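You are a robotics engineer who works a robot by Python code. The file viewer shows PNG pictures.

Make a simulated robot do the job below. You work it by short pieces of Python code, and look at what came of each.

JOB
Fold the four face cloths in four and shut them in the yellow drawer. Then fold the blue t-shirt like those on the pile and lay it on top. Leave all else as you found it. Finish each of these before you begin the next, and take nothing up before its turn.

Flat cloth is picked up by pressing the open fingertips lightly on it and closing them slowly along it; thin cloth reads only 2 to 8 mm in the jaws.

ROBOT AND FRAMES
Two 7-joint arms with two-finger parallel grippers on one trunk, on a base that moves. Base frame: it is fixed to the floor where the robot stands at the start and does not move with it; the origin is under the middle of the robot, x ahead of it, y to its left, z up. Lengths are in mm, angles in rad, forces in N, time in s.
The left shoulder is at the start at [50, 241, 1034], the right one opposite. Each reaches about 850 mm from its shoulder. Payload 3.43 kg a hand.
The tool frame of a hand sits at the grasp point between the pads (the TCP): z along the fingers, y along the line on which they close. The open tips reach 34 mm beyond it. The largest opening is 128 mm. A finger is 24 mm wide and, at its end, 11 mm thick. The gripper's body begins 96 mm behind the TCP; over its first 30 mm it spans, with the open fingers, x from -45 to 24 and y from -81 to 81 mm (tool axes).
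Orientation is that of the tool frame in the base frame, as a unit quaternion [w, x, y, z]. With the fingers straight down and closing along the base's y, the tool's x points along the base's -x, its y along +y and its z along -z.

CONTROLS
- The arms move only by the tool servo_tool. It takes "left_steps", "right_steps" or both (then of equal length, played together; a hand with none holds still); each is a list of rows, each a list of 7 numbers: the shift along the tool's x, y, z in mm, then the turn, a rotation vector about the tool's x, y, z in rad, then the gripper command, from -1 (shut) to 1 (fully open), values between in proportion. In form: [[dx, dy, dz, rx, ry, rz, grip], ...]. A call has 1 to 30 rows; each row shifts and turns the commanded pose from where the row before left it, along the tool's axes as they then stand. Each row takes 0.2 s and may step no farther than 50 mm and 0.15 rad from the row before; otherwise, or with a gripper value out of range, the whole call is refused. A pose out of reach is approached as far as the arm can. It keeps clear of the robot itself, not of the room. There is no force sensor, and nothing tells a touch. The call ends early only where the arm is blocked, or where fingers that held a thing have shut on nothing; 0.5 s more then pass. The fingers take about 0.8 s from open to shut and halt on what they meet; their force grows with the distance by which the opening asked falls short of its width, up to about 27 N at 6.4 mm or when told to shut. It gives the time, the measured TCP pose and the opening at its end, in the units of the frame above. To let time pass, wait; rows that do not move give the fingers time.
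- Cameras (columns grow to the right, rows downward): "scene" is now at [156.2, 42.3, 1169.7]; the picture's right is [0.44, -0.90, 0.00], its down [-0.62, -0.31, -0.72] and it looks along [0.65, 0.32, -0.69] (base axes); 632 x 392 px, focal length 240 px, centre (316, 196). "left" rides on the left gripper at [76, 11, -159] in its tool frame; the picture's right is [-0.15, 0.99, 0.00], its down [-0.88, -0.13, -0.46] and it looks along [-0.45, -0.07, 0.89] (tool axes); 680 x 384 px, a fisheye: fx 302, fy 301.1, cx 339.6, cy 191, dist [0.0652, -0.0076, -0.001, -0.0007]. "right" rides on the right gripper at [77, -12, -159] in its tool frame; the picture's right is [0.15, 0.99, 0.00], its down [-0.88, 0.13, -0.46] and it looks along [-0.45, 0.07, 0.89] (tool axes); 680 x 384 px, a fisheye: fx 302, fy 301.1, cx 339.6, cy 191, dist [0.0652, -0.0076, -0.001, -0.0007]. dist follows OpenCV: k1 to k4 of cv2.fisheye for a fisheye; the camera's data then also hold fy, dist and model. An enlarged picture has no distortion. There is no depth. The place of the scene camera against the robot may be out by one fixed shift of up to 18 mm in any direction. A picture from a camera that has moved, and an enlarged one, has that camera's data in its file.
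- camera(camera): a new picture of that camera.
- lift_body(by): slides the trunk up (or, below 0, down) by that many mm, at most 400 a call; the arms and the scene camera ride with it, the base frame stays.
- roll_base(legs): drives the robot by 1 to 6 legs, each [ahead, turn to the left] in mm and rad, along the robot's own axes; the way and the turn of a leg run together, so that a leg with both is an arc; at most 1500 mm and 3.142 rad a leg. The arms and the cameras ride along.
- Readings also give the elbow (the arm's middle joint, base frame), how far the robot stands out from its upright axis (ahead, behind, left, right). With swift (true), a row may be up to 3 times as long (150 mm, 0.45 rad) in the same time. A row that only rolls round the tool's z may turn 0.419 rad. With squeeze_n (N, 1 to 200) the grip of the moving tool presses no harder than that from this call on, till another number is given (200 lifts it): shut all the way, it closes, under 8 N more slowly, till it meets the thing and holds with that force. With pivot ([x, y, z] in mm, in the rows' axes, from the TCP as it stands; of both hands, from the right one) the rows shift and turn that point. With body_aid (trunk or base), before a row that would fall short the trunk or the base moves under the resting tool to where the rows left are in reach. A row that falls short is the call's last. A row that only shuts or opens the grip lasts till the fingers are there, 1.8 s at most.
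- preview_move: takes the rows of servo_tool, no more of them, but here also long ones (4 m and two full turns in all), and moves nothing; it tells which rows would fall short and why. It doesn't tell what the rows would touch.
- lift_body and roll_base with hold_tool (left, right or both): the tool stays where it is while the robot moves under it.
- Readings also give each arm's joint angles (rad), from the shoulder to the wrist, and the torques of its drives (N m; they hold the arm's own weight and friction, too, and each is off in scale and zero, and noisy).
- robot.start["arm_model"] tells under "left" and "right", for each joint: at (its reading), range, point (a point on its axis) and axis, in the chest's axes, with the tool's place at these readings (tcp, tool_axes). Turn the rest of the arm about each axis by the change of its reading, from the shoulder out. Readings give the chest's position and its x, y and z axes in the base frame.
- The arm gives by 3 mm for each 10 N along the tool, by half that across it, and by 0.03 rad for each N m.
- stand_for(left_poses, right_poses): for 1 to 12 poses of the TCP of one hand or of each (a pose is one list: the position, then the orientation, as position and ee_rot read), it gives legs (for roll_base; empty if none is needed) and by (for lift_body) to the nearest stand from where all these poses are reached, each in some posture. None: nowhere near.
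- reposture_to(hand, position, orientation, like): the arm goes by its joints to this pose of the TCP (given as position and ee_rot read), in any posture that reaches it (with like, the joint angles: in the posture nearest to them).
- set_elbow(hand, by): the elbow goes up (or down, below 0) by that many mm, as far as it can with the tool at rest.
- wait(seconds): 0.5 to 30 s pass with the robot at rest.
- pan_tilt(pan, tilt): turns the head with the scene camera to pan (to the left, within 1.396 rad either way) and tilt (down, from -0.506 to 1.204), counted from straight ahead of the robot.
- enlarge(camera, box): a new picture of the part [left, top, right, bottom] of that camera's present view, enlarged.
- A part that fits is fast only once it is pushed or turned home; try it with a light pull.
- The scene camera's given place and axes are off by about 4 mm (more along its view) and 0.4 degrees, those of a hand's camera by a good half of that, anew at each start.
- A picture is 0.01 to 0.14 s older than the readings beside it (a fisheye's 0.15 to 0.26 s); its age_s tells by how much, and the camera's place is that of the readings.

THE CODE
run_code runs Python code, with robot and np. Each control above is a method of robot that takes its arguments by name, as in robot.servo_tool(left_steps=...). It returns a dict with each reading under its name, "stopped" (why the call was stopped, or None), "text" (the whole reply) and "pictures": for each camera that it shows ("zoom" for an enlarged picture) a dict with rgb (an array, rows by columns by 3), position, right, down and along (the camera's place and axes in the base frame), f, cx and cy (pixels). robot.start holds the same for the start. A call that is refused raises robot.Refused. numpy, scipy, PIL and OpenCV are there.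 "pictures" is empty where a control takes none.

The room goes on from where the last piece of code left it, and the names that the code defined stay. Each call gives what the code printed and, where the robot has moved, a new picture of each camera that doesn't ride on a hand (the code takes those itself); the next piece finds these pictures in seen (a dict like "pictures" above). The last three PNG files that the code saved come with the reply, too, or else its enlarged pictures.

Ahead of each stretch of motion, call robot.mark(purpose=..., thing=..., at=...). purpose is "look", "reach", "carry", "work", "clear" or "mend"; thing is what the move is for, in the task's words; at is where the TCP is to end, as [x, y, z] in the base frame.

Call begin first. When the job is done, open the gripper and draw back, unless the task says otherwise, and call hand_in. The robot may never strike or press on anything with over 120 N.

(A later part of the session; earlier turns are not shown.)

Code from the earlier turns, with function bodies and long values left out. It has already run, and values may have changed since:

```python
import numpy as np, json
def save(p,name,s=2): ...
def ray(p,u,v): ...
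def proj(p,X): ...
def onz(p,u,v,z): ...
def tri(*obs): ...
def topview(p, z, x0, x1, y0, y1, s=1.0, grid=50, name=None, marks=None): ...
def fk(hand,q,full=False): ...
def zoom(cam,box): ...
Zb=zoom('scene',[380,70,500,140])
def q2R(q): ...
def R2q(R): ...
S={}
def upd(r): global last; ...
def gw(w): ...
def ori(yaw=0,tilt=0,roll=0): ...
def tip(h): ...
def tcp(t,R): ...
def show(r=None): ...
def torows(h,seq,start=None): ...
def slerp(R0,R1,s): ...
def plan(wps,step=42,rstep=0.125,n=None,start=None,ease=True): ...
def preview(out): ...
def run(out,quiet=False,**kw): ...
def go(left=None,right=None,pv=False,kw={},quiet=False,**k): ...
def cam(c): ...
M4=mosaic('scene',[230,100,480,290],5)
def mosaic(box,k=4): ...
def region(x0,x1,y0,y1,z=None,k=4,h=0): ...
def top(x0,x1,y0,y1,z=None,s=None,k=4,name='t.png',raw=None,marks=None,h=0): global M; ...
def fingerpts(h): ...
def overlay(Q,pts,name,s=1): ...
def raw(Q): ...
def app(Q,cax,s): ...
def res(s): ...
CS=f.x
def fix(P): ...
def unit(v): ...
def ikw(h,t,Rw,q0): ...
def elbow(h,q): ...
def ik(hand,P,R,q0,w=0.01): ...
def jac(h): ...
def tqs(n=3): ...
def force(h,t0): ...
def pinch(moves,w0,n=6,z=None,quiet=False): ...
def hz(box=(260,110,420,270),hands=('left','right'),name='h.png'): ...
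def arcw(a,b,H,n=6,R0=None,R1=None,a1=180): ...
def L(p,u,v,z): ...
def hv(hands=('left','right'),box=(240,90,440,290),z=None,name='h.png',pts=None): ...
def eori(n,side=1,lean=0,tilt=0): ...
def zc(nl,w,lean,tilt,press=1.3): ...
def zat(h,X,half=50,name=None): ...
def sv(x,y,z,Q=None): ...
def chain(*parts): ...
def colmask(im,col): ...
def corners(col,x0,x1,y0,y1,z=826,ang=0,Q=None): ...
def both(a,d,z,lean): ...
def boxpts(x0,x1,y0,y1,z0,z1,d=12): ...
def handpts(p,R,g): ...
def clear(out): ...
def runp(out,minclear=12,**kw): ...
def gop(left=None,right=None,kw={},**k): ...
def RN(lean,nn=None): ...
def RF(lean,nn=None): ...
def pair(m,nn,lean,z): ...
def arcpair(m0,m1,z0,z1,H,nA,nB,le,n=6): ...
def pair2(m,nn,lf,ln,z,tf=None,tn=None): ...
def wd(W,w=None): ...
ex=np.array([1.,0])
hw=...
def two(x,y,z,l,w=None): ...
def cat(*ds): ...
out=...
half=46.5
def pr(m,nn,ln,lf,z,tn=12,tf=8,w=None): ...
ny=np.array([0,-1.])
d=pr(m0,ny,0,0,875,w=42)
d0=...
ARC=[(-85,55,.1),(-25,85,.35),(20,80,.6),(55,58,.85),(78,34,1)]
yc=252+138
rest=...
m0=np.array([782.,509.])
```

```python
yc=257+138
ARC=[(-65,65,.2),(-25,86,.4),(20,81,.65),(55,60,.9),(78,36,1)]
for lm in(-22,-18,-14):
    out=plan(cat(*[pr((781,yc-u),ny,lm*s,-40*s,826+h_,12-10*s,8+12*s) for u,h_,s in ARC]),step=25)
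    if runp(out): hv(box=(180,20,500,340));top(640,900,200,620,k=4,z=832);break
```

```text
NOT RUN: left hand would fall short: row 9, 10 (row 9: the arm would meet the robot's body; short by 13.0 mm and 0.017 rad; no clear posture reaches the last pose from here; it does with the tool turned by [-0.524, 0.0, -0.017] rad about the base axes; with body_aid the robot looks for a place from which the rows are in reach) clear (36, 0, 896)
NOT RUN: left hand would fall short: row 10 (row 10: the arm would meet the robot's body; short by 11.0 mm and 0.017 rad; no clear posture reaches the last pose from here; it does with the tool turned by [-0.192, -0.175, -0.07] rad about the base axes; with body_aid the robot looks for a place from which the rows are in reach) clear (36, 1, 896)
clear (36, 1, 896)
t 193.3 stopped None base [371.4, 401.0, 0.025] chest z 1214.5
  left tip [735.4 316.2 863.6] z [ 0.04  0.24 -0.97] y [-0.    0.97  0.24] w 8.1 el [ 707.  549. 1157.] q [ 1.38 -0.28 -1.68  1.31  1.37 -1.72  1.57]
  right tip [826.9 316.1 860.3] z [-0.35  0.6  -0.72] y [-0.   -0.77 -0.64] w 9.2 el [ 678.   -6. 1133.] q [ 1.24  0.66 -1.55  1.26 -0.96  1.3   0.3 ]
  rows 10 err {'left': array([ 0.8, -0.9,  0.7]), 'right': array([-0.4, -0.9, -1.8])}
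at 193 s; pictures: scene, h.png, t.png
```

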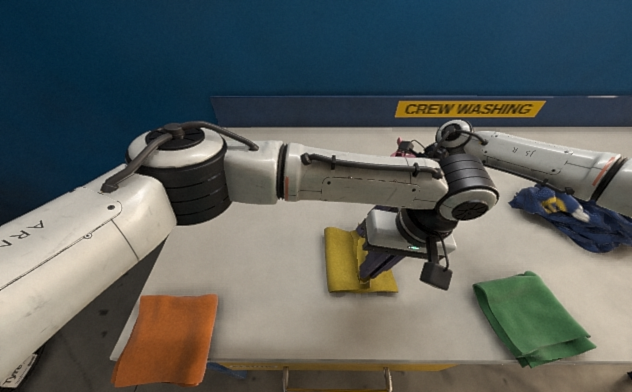

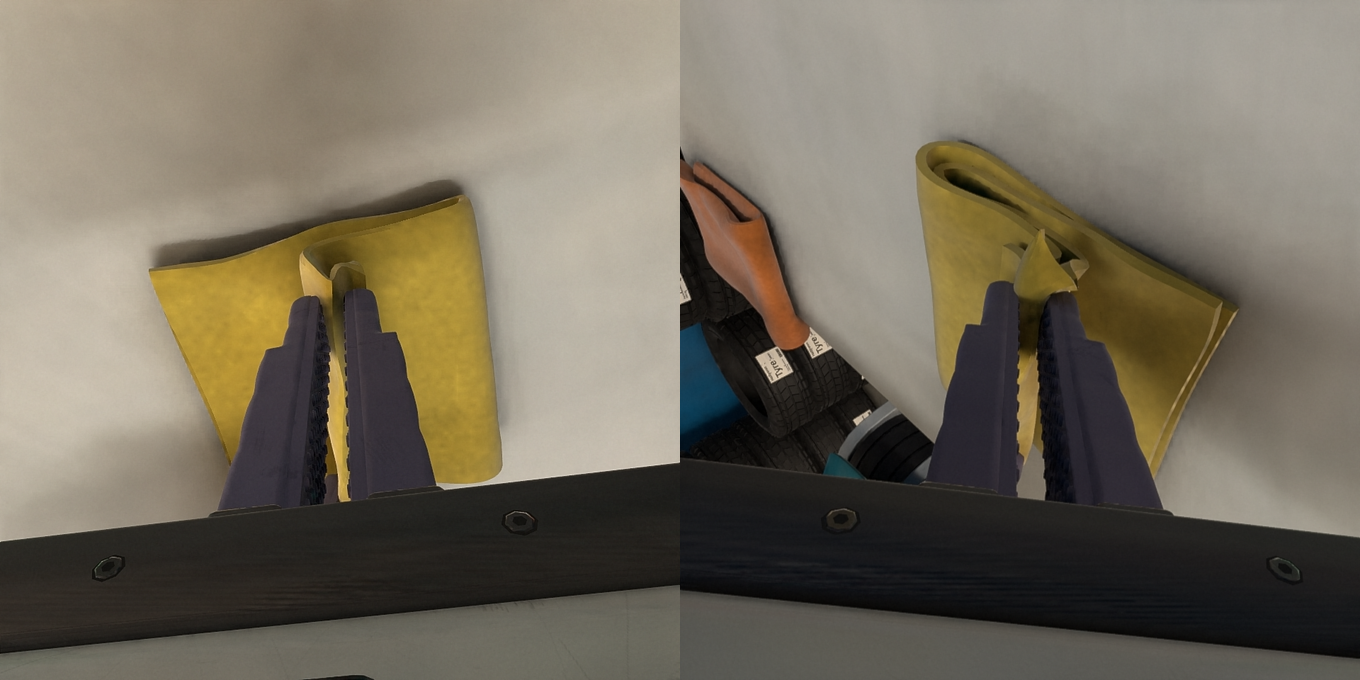

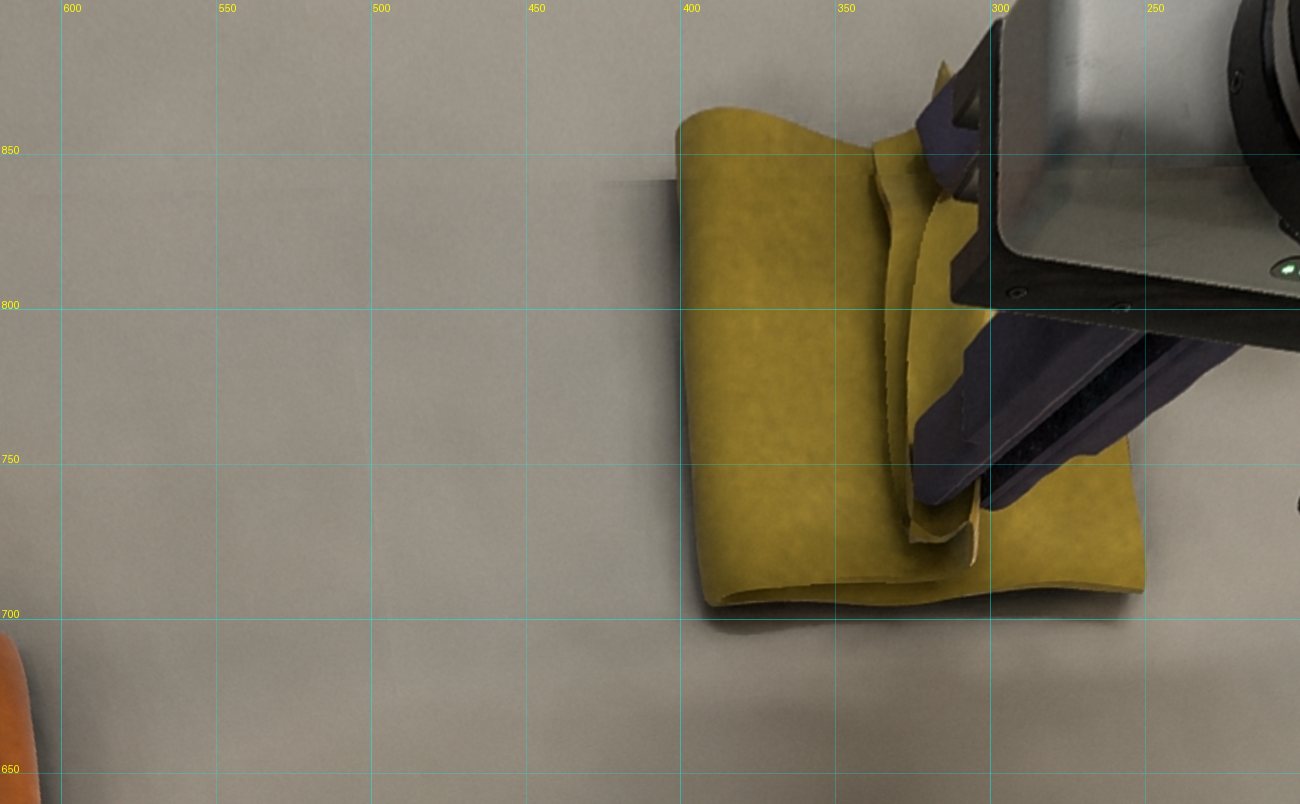

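```python
robot.mark(purpose="work", thing="yellow face cloth", at=[735,245,884])
a_=pr((781,302),ny,-10,-40,857,2,20);b_=pr((781,291),ny,-7,-35,853,2,20,22)
c_=cat(pr((781,265),ny,-1,-24,848,2,20),pr((781,243),ny,4,-18,850,2,20))
c_['left']+=[((730,260,895),eori(ny,-1,8,2),None),((720,450,945),eori(ny,-1,5,2),None)]
c_['right']+=[((840,215,890),None,None),((830,170,935),eori(ny,1,0,8),None)]
if runp(chain((a_,dict(n=2,ease=False)),(b_,dict(n=3,ease=False)),(c_,dict(step=24)))):
    top(640,920,160,460,k=5,z=835,raw='r.png',h=30)
```

```text
clear (41, 7, 891)
t 197.7 stopped None base [371.4, 401.0, 0.025] chest z 1215.3
  left tip [720.2 450.2 943.8] z [ 0.03 -0.09 -1.  ] y [-0.    1.   -0.09] w 22.1 el [ 697.  773. 1173.] q [ 1.41  0.46 -1.42  2.09  1.45 -1.62  1.59]
  right tip [831.6 170.3 935. ] z [-0.14  0.01 -0.99] y [-0.   -1.   -0.01] w 22.2 el [ 660.  -46. 1237.] q [ 1.68  0.82 -1.77  1.67 -1.39  1.53  0.85]
  rows 20 err {'left': array([ 0.4,  0.3, -1.2]), 'right': array([1.6, 0. , 0. ])}
at 198 s; pictures: scene, t.png, r.png
```

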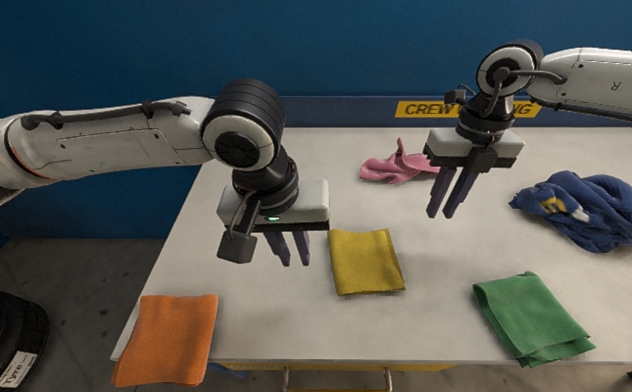

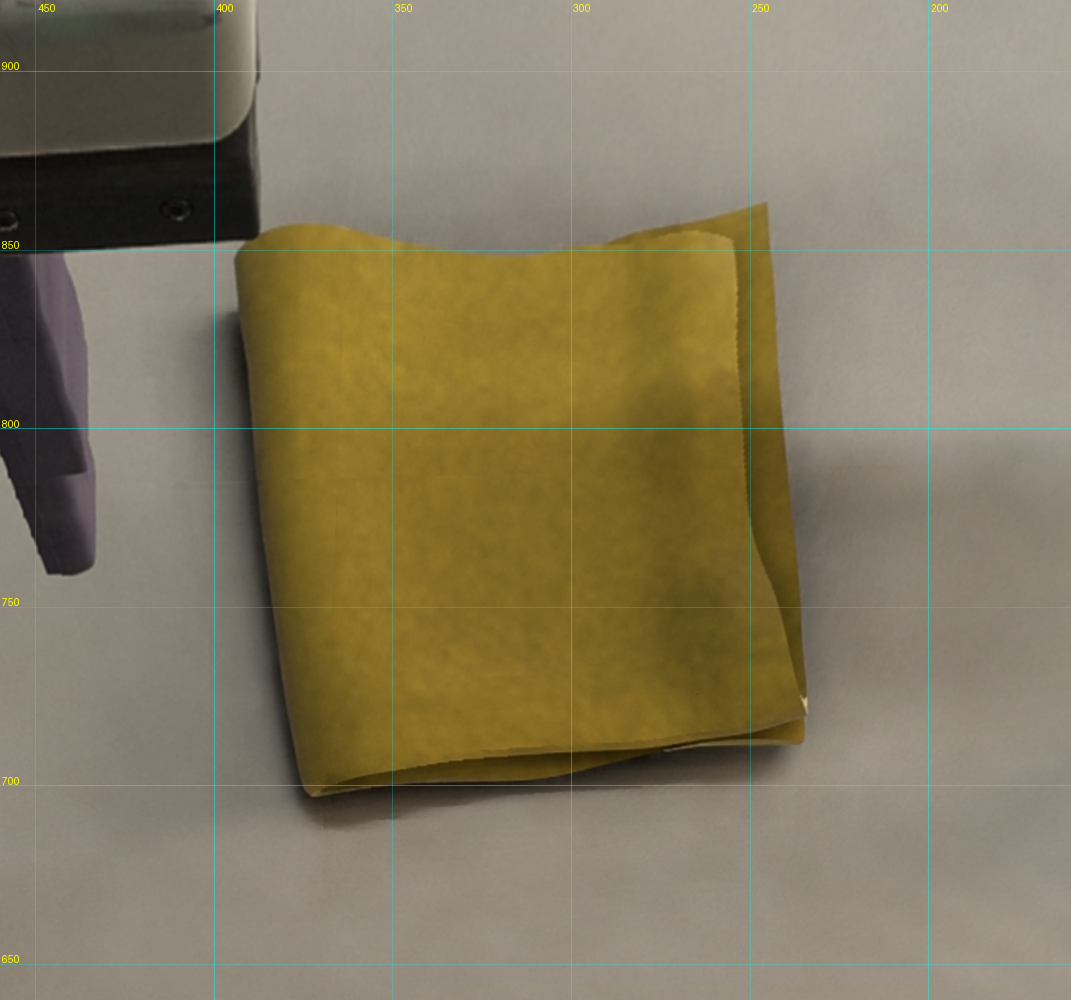

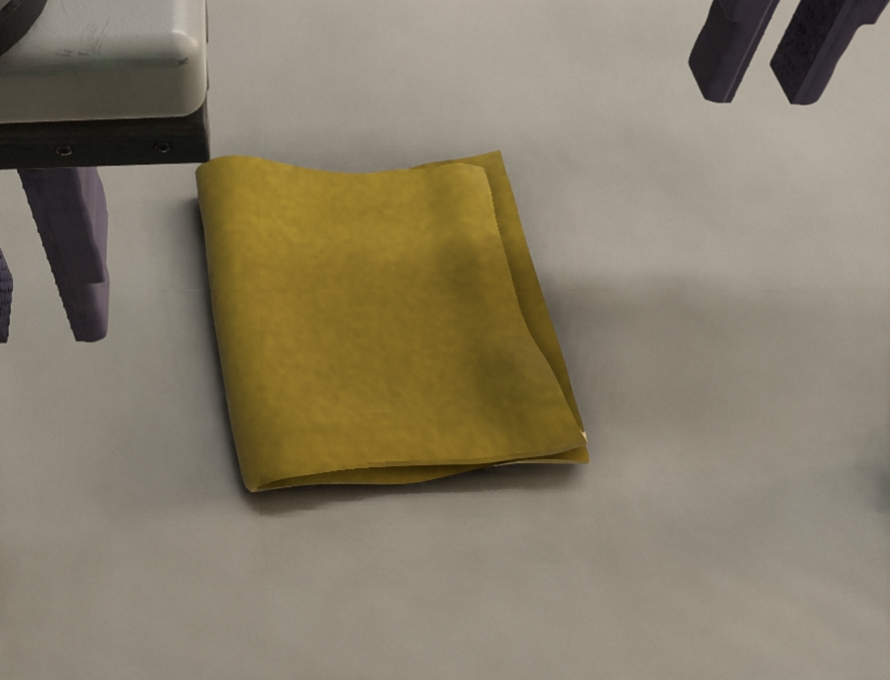

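```python
Rs=eori(unit([0.09,-1]),1,0,8);Rs2=eori(unit([0.02,-1]),1,0,14)
a=np.array([780.,311]);b=np.array([629.,190])
robot.mark(purpose="carry", thing="yellow face cloth", at=[*b,868])
out=chain(({'right':[((795,280,890),Rs,70),((*a,855),None,None),((*a,833.3),None,None)]},dict(step=32)),
 ({'right':[((*a,833.3),None,None)]},dict(n=1)),
 ({'right':[((*(a+[-60,-85]),833.5),None,None),((*b,834),Rs2,None)]},dict(step=30)))
runp(out)
robot.mark(purpose="carry", thing="green face cloth", at=[632,5,868])
a=np.array([678.,12]);b=np.array([638.,8])
Rs=eori(unit([0.24,-1]),1,0,8);Rs2=eori(unit([0.03,-1]),1,0,10)
out=chain(({'right':[((635,185,870),None,None),((670,50,880),Rs,70),((*a,860),None,None),((*a,833.3),None,None)]},dict(step=32)),
 ({'right':[((*a,833.3),None,None)]},dict(n=1)),
 ({'right':[((*b,833.5),Rs2,None)]},dict(step=15)),
 ({'right':[((645,10,875),None,None),((780,30,960),None,None)]},dict(step=35)))
runp(out)
top(520,800,-120,320,k=4,z=835,name='a.png')
Zp=zat('scene',(1110,170,850),33,'b.png')
```

```text
clear (33, 5, 954)
t 201.6 stopped None base [371.4, 401.0, 0.025] chest z 1216.6
  left tip [720.  450.6 943.8] z [ 0.03 -0.09 -1.  ] y [-0.    1.   -0.09] w 22.1 el [ 697.  773. 1174.] q [ 1.41  0.46 -1.42  2.09  1.45 -1.62  1.59]
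  right tip [629.9 190.9 835.6] z [-0.24 -0.   -0.97] y [ 0.02 -1.   -0.  ] w 69.9 el [ 621.  -82. 1197.] q [ 1.51  0.99 -1.97  2.28 -1.66  1.31  1.29]
  rows 17 err {'right': array([0.7, 0.8, 1.6])}
clear (111, 0, 957)
t 206.4 stopped None base [371.4, 401.0, 0.025] chest z 1215.7
  left tip [719.9 450.4 944.1] z [ 0.03 -0.09 -1.  ] y [-0.    1.   -0.09] w 22.1 el [ 697.  772. 1172.] q [ 1.41  0.46 -1.42  2.09  1.45 -1.62  1.59]
  right tip [778.5  29.4 958.5] z [-0.18 -0.01 -0.98] y [ 0.03 -1.    0.01] w 70.2 el [ 566. -116. 1237.] q [ 1.77  1.2  -1.79  1.76 -1.41  1.68  0.56]
  rows 21 err {'right': array([-1.2, -0.4, -1.6])}
at 206 s; pictures: scene, a.png, b.png
```

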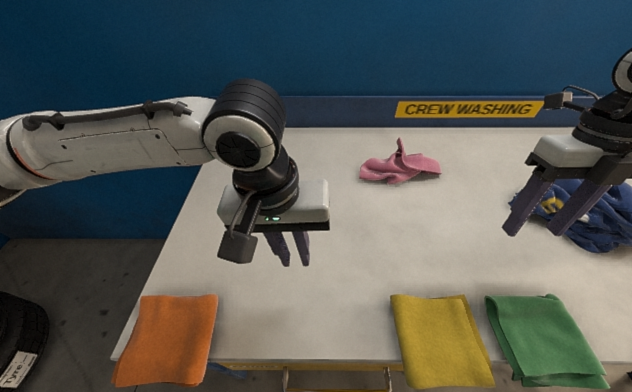

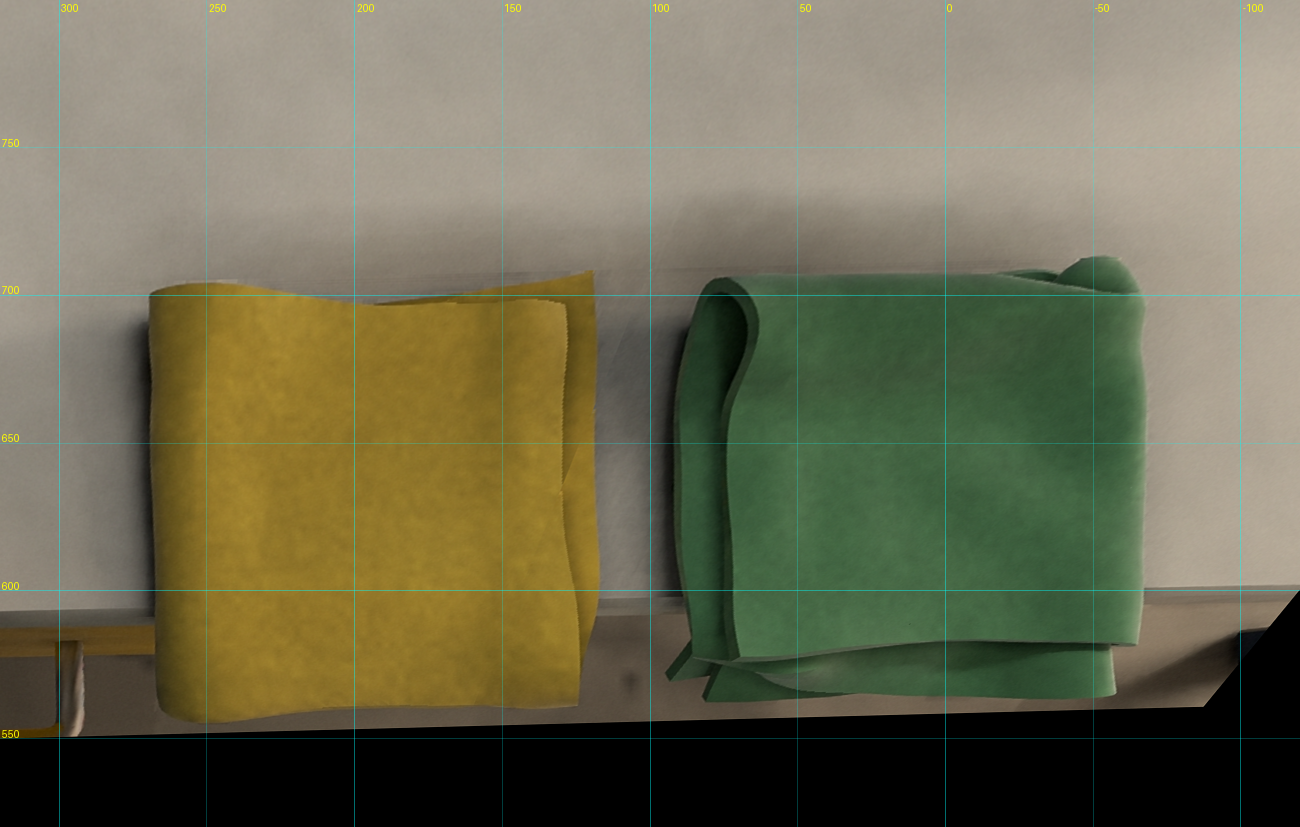

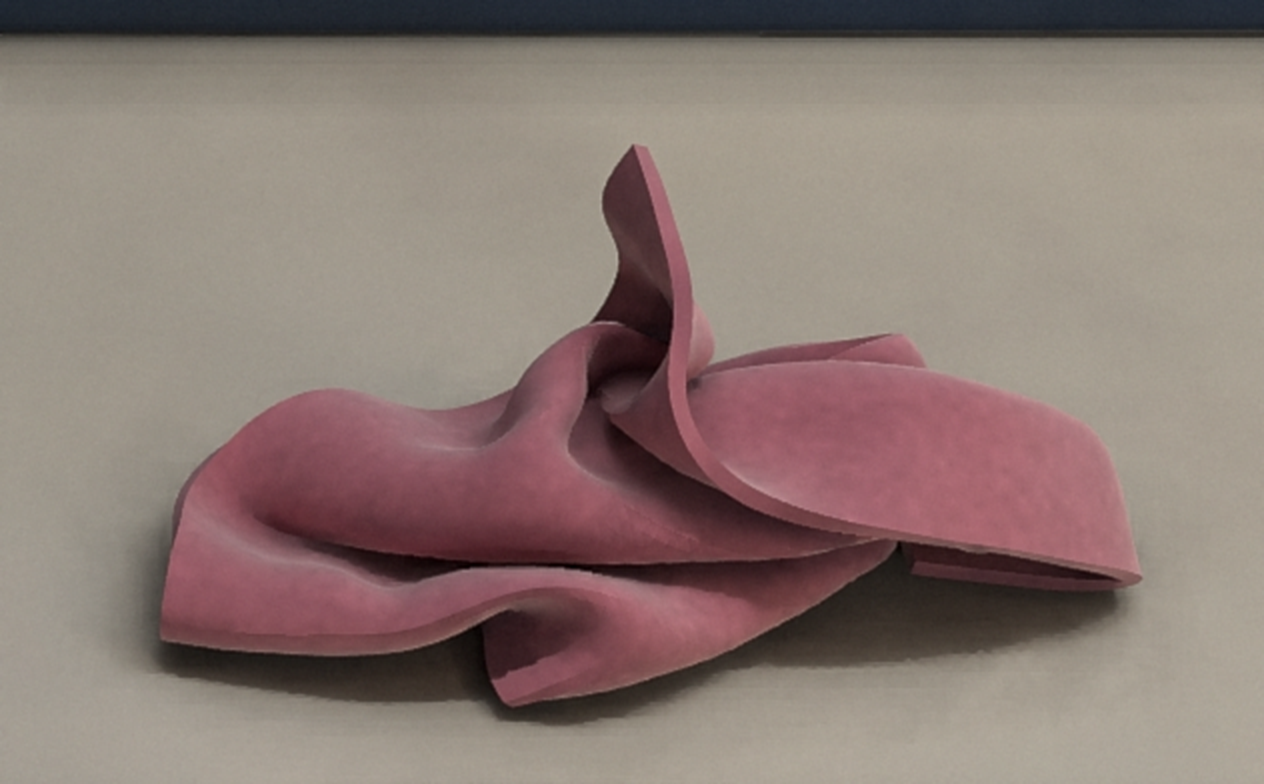

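```python
M4c=app(M4,np.eye(3),CS);Zbc=app(Zb,np.eye(3),CS)
print(tri((M4c,1010,180),(Zp,640/2,147/2),(Zbc,717/2,209/2)))
print('bulge',tri((M4c,1017,243),(Zp,712/2,345/2)), 'edge',tri((M4c,975,255),(Zp,680/2,380/2)))
print('front corner',tri((M4c,897,320),(Zp,510/2,705/2),(Zbc,447/2,547/2)))
save(cam('right'),'a.png')
```

```text
(array([1134.8,  180.2,  910.5]), [0.3, 0.1, 0.3])
bulge (array([1105.9,  157.9,  873.2]), [1.3, 1.3]) edge (array([1076.3,  177.3,  876.9]), [6.4, 6.4])
front corner (array([1022.1,  213.5,  826.6]), [0.7, 0.2, 0.6])
at 206 s; pictures: a.png
```

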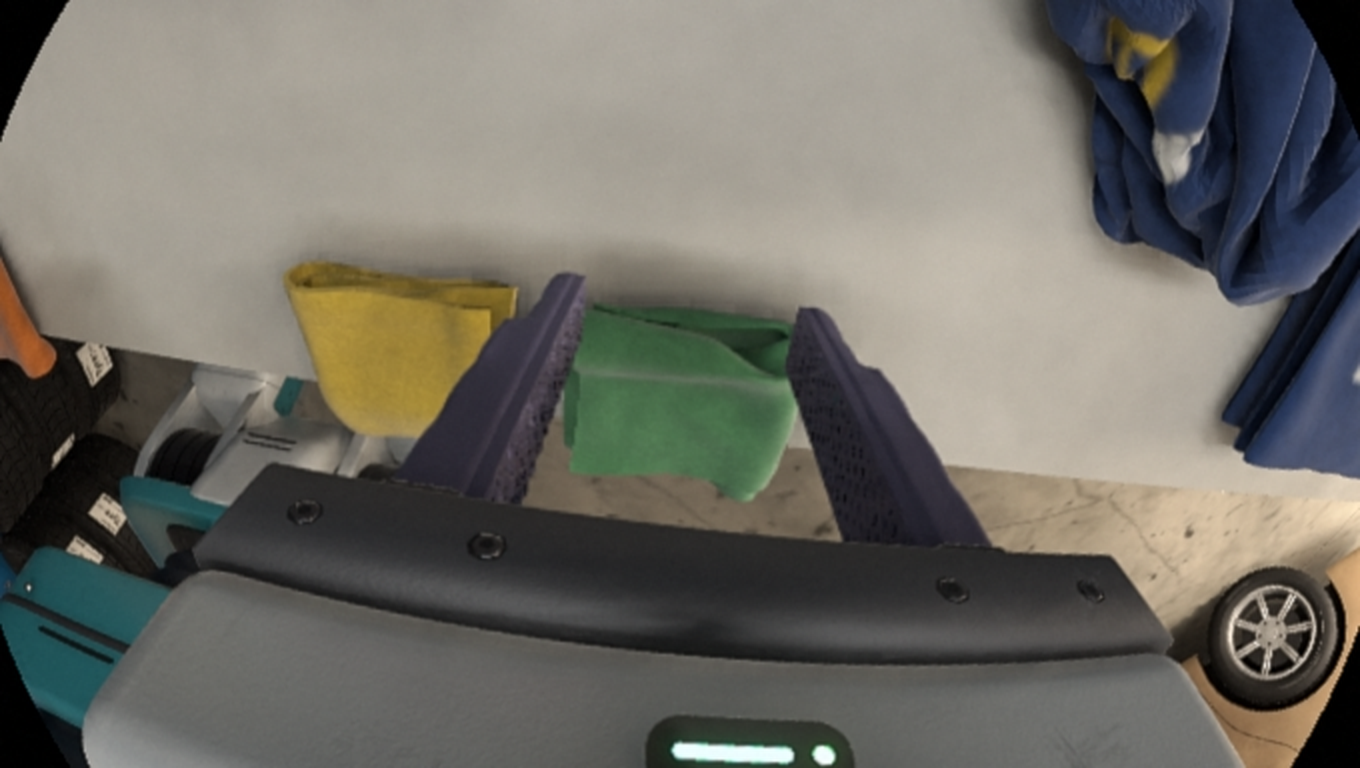

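```python
Rp=ori(180,-36);print(Rp[:,2])
tp=np.array([1138.,180,886])
robot.mark(purpose="reach", thing="pink face cloth", at=list(tcp(tp,Rp)))
if gop(right=[(tp-110*Rp[:,2],Rp,56),(tp-45*Rp[:,2],None,None)]):
    hv(('right',),box=(220,70,460,310),pts=[(1134.8,180.2,910.5),tp],name='a.png');Zp=zat('scene',(1110,170,880),33,'b.png')
```

```text
[ 5.87785252e-01 -7.19829328e-17 -8.09016994e-01]
clear (207, 7, 1007)
t 209.1 stopped None base [371.4, 401.0, 0.025] chest z 1215.6
  left tip [720.  450.4 944.1] z [ 0.03 -0.09 -1.  ] y [-0.    1.   -0.09] w 22.1 el [ 697.  773. 1175.] q [ 1.42  0.46 -1.43  2.09  1.46 -1.61  1.59]
  right tip [1112.1  180.5  922.7] z [ 0.59  0.01 -0.81] y [ 0.01 -1.   -0.  ] w 57.2 el [ 706.   20. 1204.] q [ 1.54  0.57 -1.78  1.19 -1.98  0.87  0.86]
  rows 11 err {'right': array([0.3, 0.3, 0.2])}
at 209 s; pictures: scene, a.png, b.png
```

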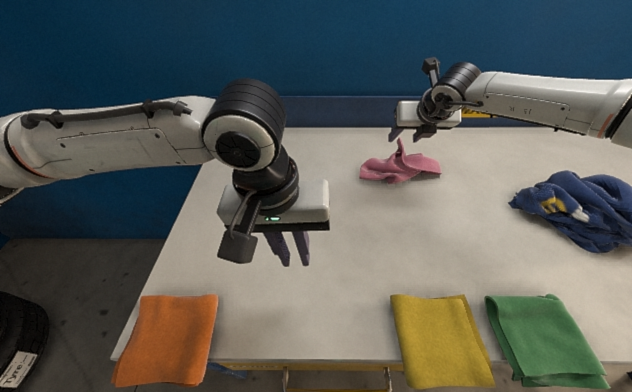

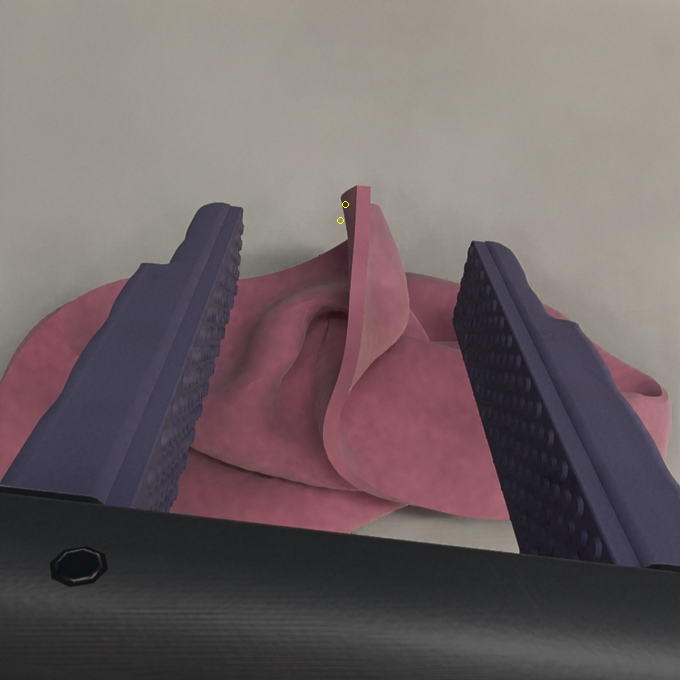

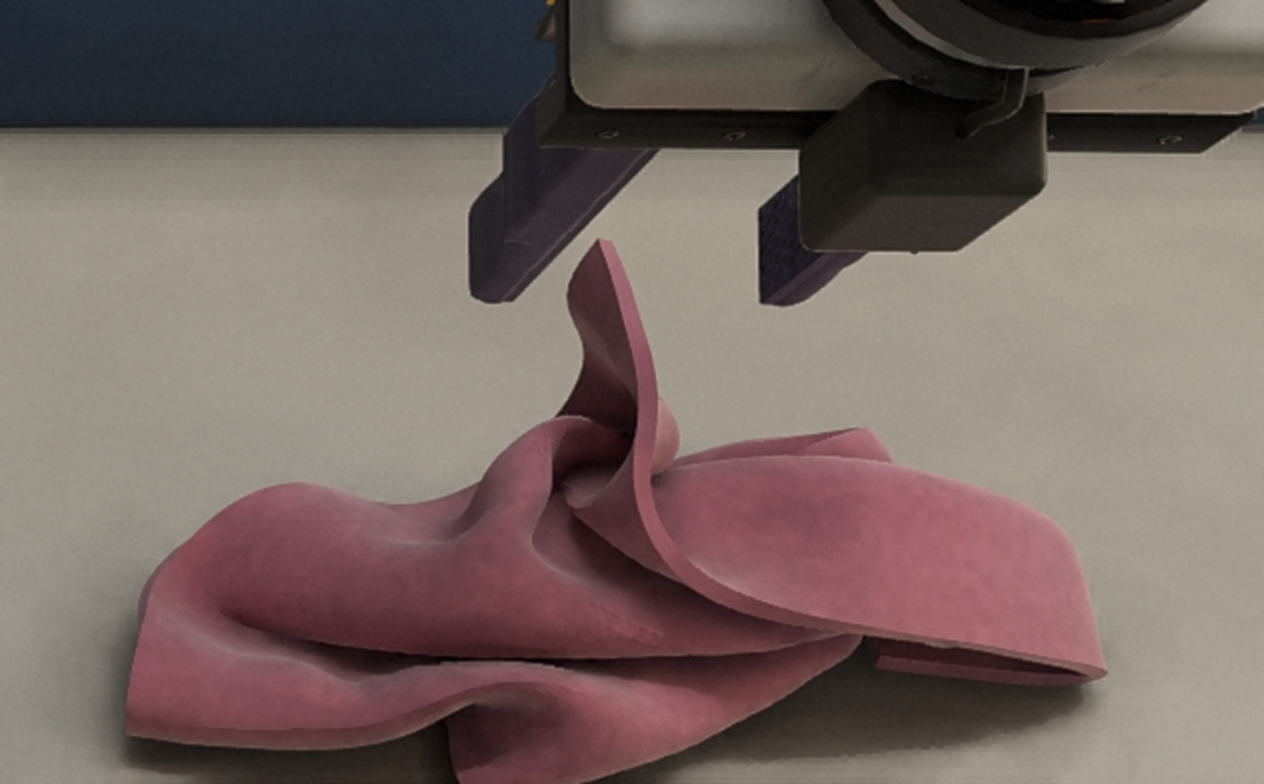

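```python
tp=np.array([1136.,177,887])
gop(right=[(tp,Rp,50)],step=20)
pinch({'right':np.zeros(3)},50,n=4)
if S['right']['w']>1.2:
    robot.mark(purpose="carry", thing="pink face cloth", at=[880,330,1270])
    Rv=ori(-90,-35)
    gop(right=[((1100,185,990),None,None),((1000,250,1160),slerp(Rp,Rv,.5),None),((880,350,1245),Rv,None)],left=[((730,500,950),None,None),((750,580,960),None,None),((760,640,970),None,None)],step=45)
    upd(robot.wait(seconds=1.0))
    M=mosaic([240,0,480,300],4);save(M,'a.png',1);save(cam('right'),'b.png');save(cam('left'),'c.png')
```

```text
clear (232, 0, 971)
t 210.3 stopped None base [371.4, 401.0, 0.025] chest z 1215.6
  left tip [720.1 450.4 943.9] z [ 0.03 -0.09 -1.  ] y [-0.    1.   -0.09] w 22.1 el [ 697.  773. 1175.] q [ 1.42  0.46 -1.43  2.09  1.46 -1.61  1.59]
  right tip [1135.6  177.6  886.8] z [ 0.58 -0.   -0.81] y [-0. -1.  0.] w 52.3 el [ 717.   49. 1182.] q [ 1.47  0.46 -1.77  0.96 -1.93  0.81  0.75]
  rows 3 err {'right': array([-0.3,  0.7, -0.1])}
t 216.5 stopped None base [371.4, 401.0, 0.025] chest z 1215.6
  left tip [720.1 450.5 943.9] z [ 0.03 -0.09 -1.  ] y [-0.    1.   -0.09] w 22.1 el [ 697.  773. 1175.] q [ 1.42  0.46 -1.43  2.09  1.46 -1.61  1.59]
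  right tip [1135.7  176.6  886.8] z [ 0.58 -0.01 -0.81] y [-0.   -1.    0.01] w 4.2 el [ 717.   49. 1182.] q [ 1.47  0.46 -1.77  0.96 -1.93  0.81  0.75]
  rows 6 err {'right': array([ 0.1, -0.9,  0. ])}
clear (242, 17, 1000)
t 220.6 stopped None base [371.4, 401.0, 0.025] chest z 1215.3
  left tip [760.2 639.9 970.5] z [ 0.03 -0.09 -1.  ] y [-0.    1.   -0.09] w 22.1 el [ 582.  908. 1193.] q [ 1.41  1.04 -1.3   2.11  1.59 -1.63  1.03]
  right tip [ 879.9  349.3 1246. ] z [ 0.    0.58 -0.82] y [ 1. -0.  0.] w 4.0 el [ 686.   19. 1317.] q [ 1.94  0.57 -1.32  1.26 -0.98  1.6  -0.65]
  rows 18 err {'left': array([ 0.2, -0.1,  0.5]), 'right': array([-0.1, -0.8,  0.9])}
at 227 s; pictures: scene, a.png, b.png, c.png
```

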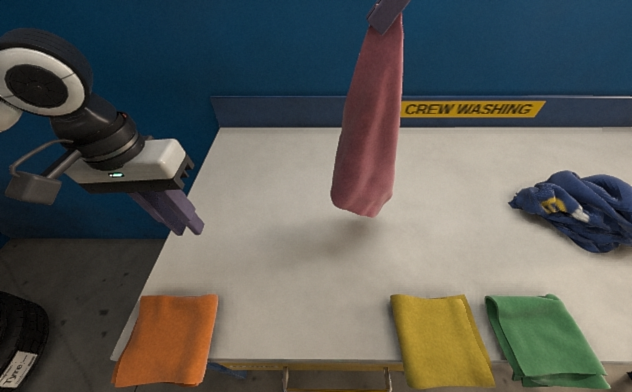

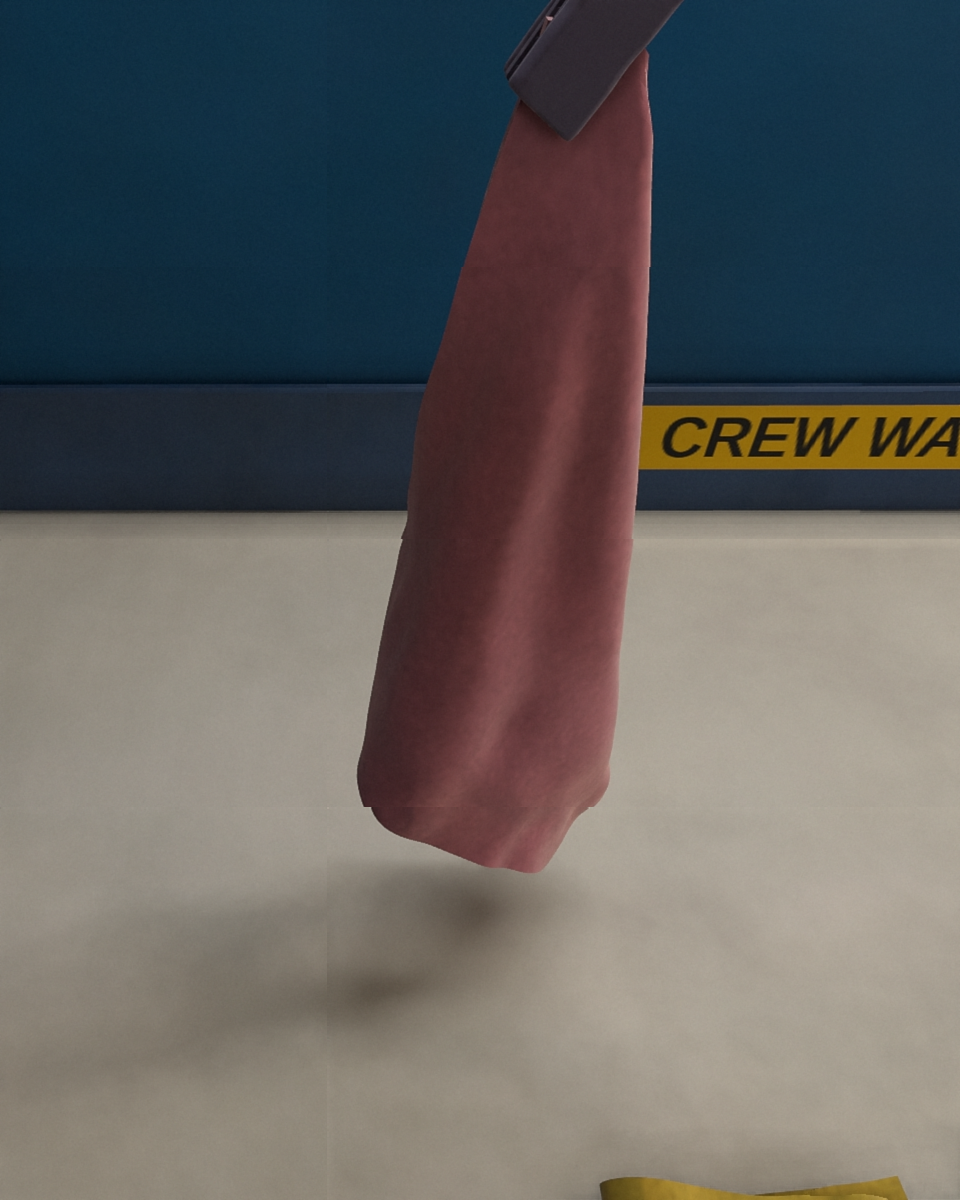

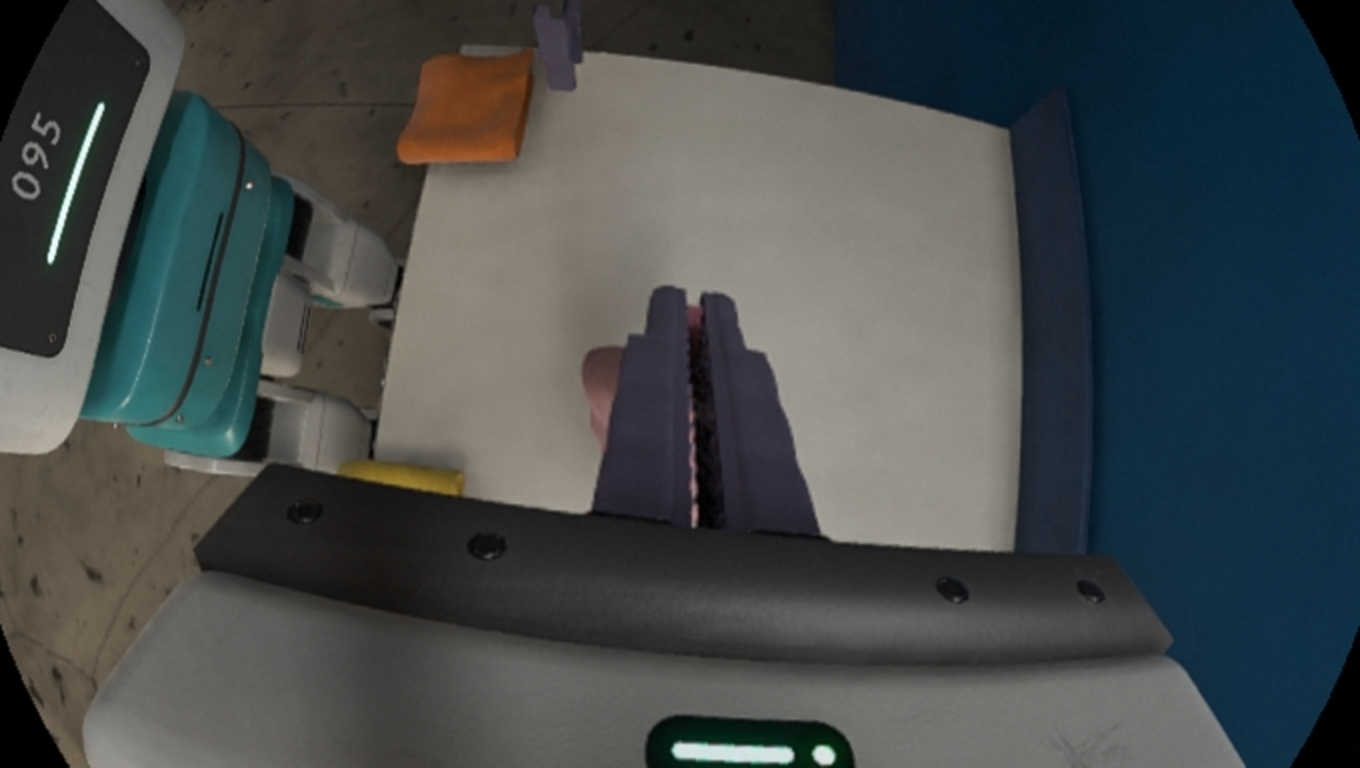

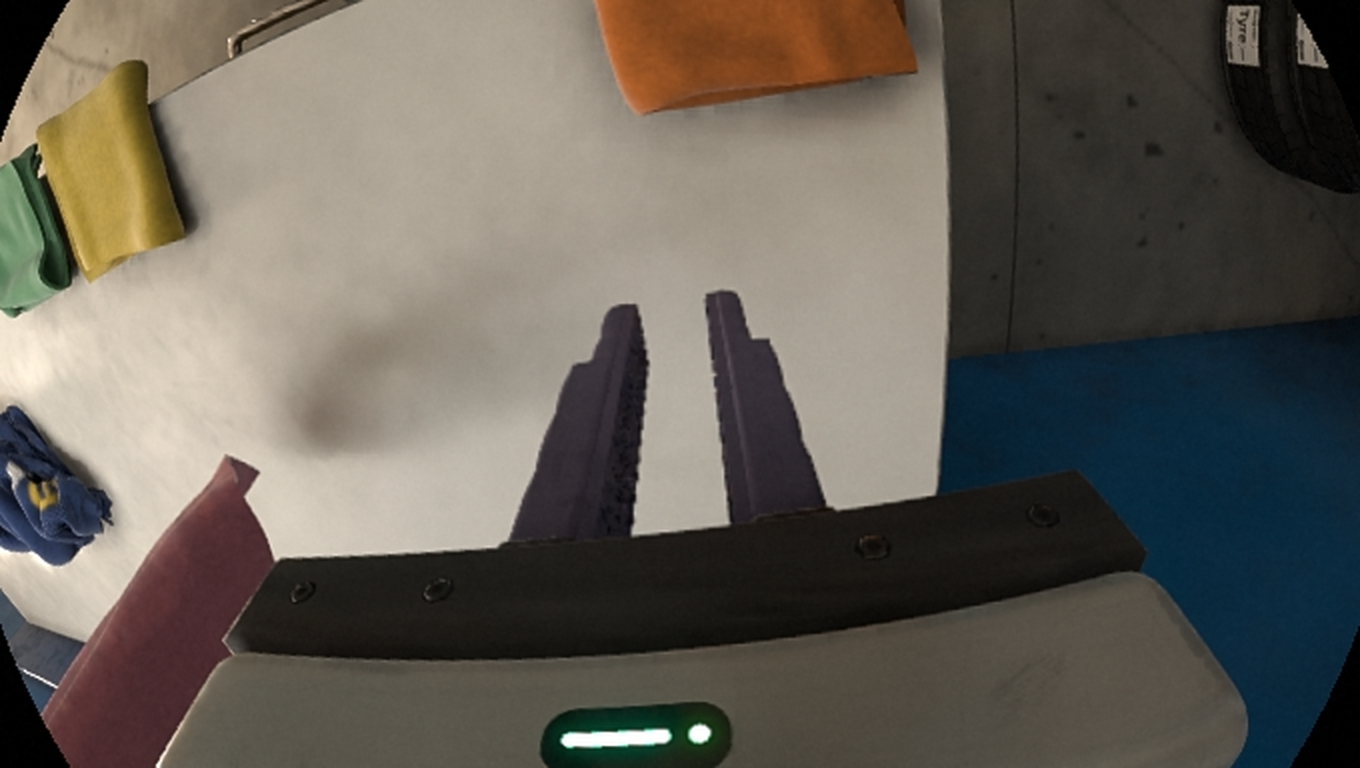

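```python
robot.mark(purpose="work", thing="pink face cloth", at=[820,150,900])
Rq=eori([0,1],1,35,15)
out=plan({'right':[((865,470,1240),slerp(S['right']['R'],Rq,.6),None),((850,560,1215),Rq,None),((845,520,1130),None,None),((835,380,990),None,None),((825,230,890),None,None),((820,160,860),eori([0,1],1,40,10),None)],
 'left':[((745,700,975),None,None),((740,730,980),None,None)]+[(None,None,None)]*4},step=36)
if runp(out): top(640,1040,100,660,k=5,z=835,raw='r.png',h=50)
```

```text
clear (122, 15, 902)
t 235.2 stopped None base [371.4, 401.0, 0.025] chest z 1217.4
  left tip [740.2 729.9 980. ] z [ 0.03 -0.09 -1.  ] y [-0.    1.   -0.09] w 22.1 el [ 502.  943. 1206.] q [ 1.38  1.33 -1.25  2.11  1.65 -1.63  0.76]
  right tip [818.4 158.9 861.2] z [ 0.18  0.63 -0.76] y [0.   0.77 0.64] w 3.9 el [ 520. -132. 1178.] q [ 1.11  1.34 -1.53  1.8  -1.08  0.78 -2.95]
  rows 33 err {'right': array([-1.7, -0.9,  1.4]), 'left': array([ 0.2, -0.1, -0. ])}
at 235 s; pictures: scene, t.png, r.png
```

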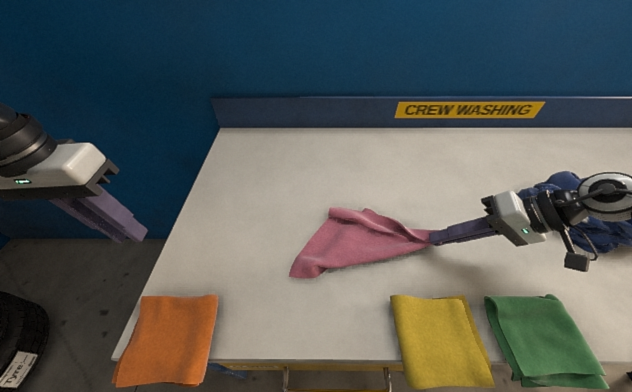

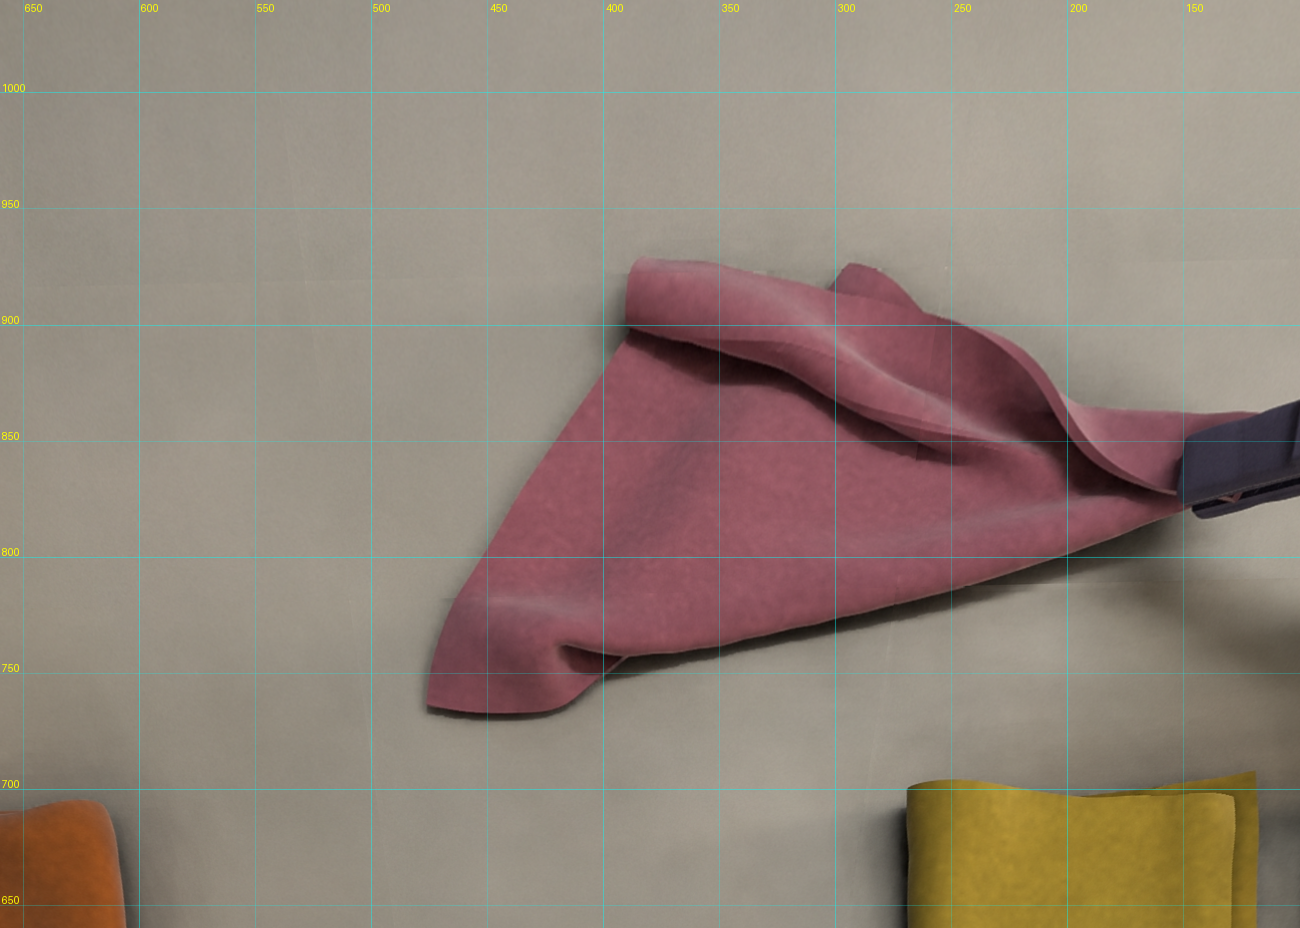

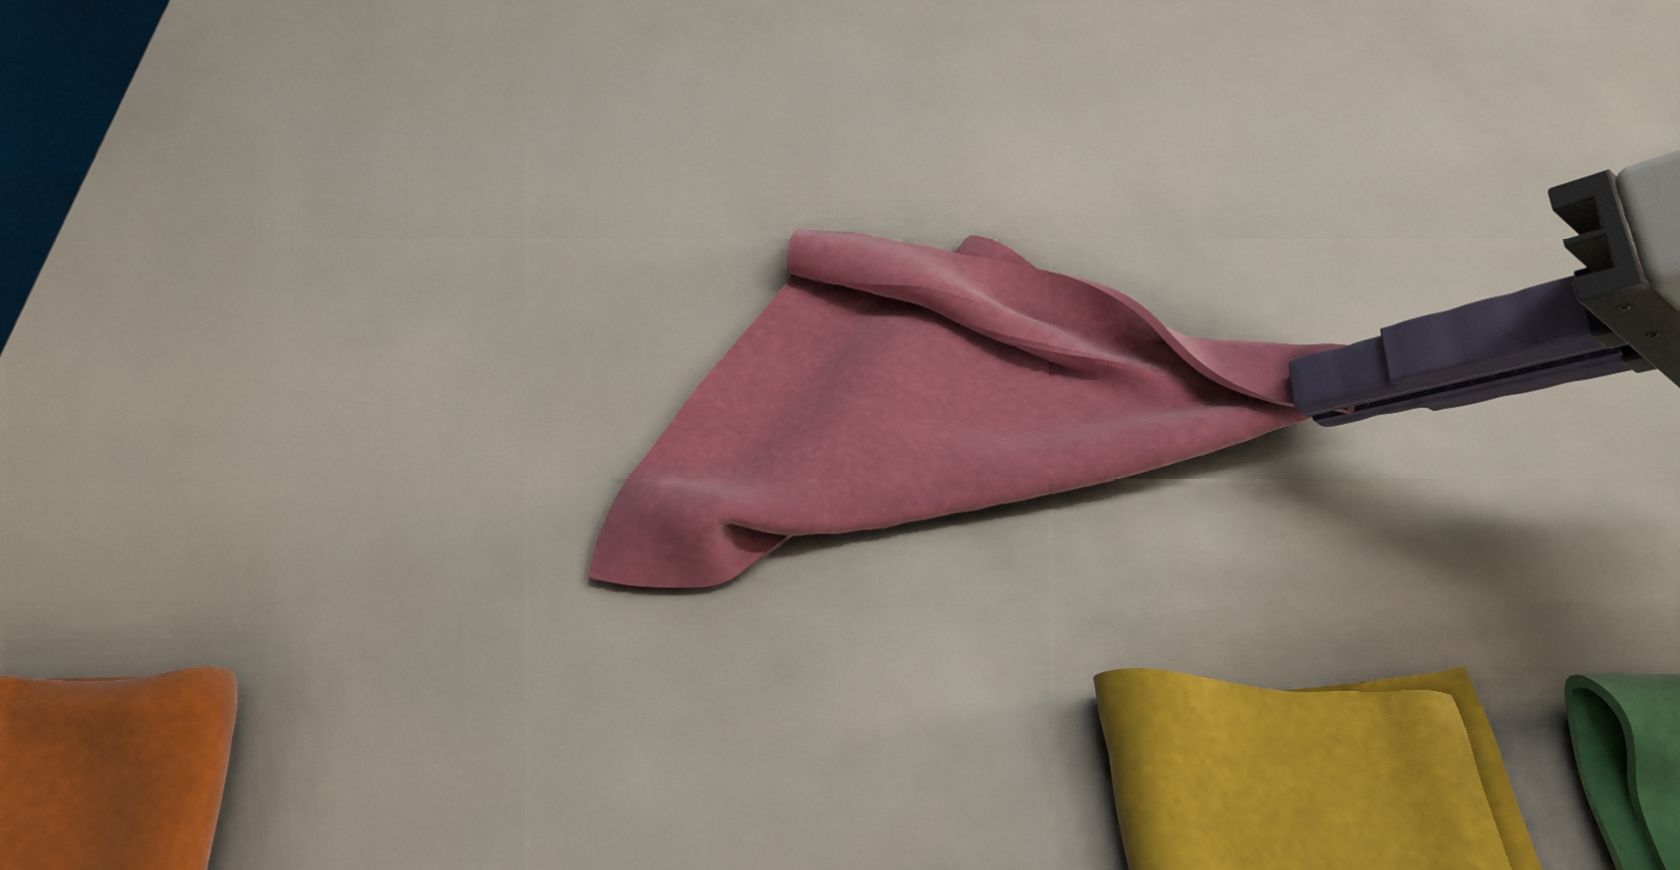

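```python
zat('left',(810,380,830),70,'a.png');zat('right',(830,300,830),110,'b.png');zat('scene',(830,340,835),50,'c.png')
```

```text
at 235 s; pictures: a.png, b.png, c.png
```

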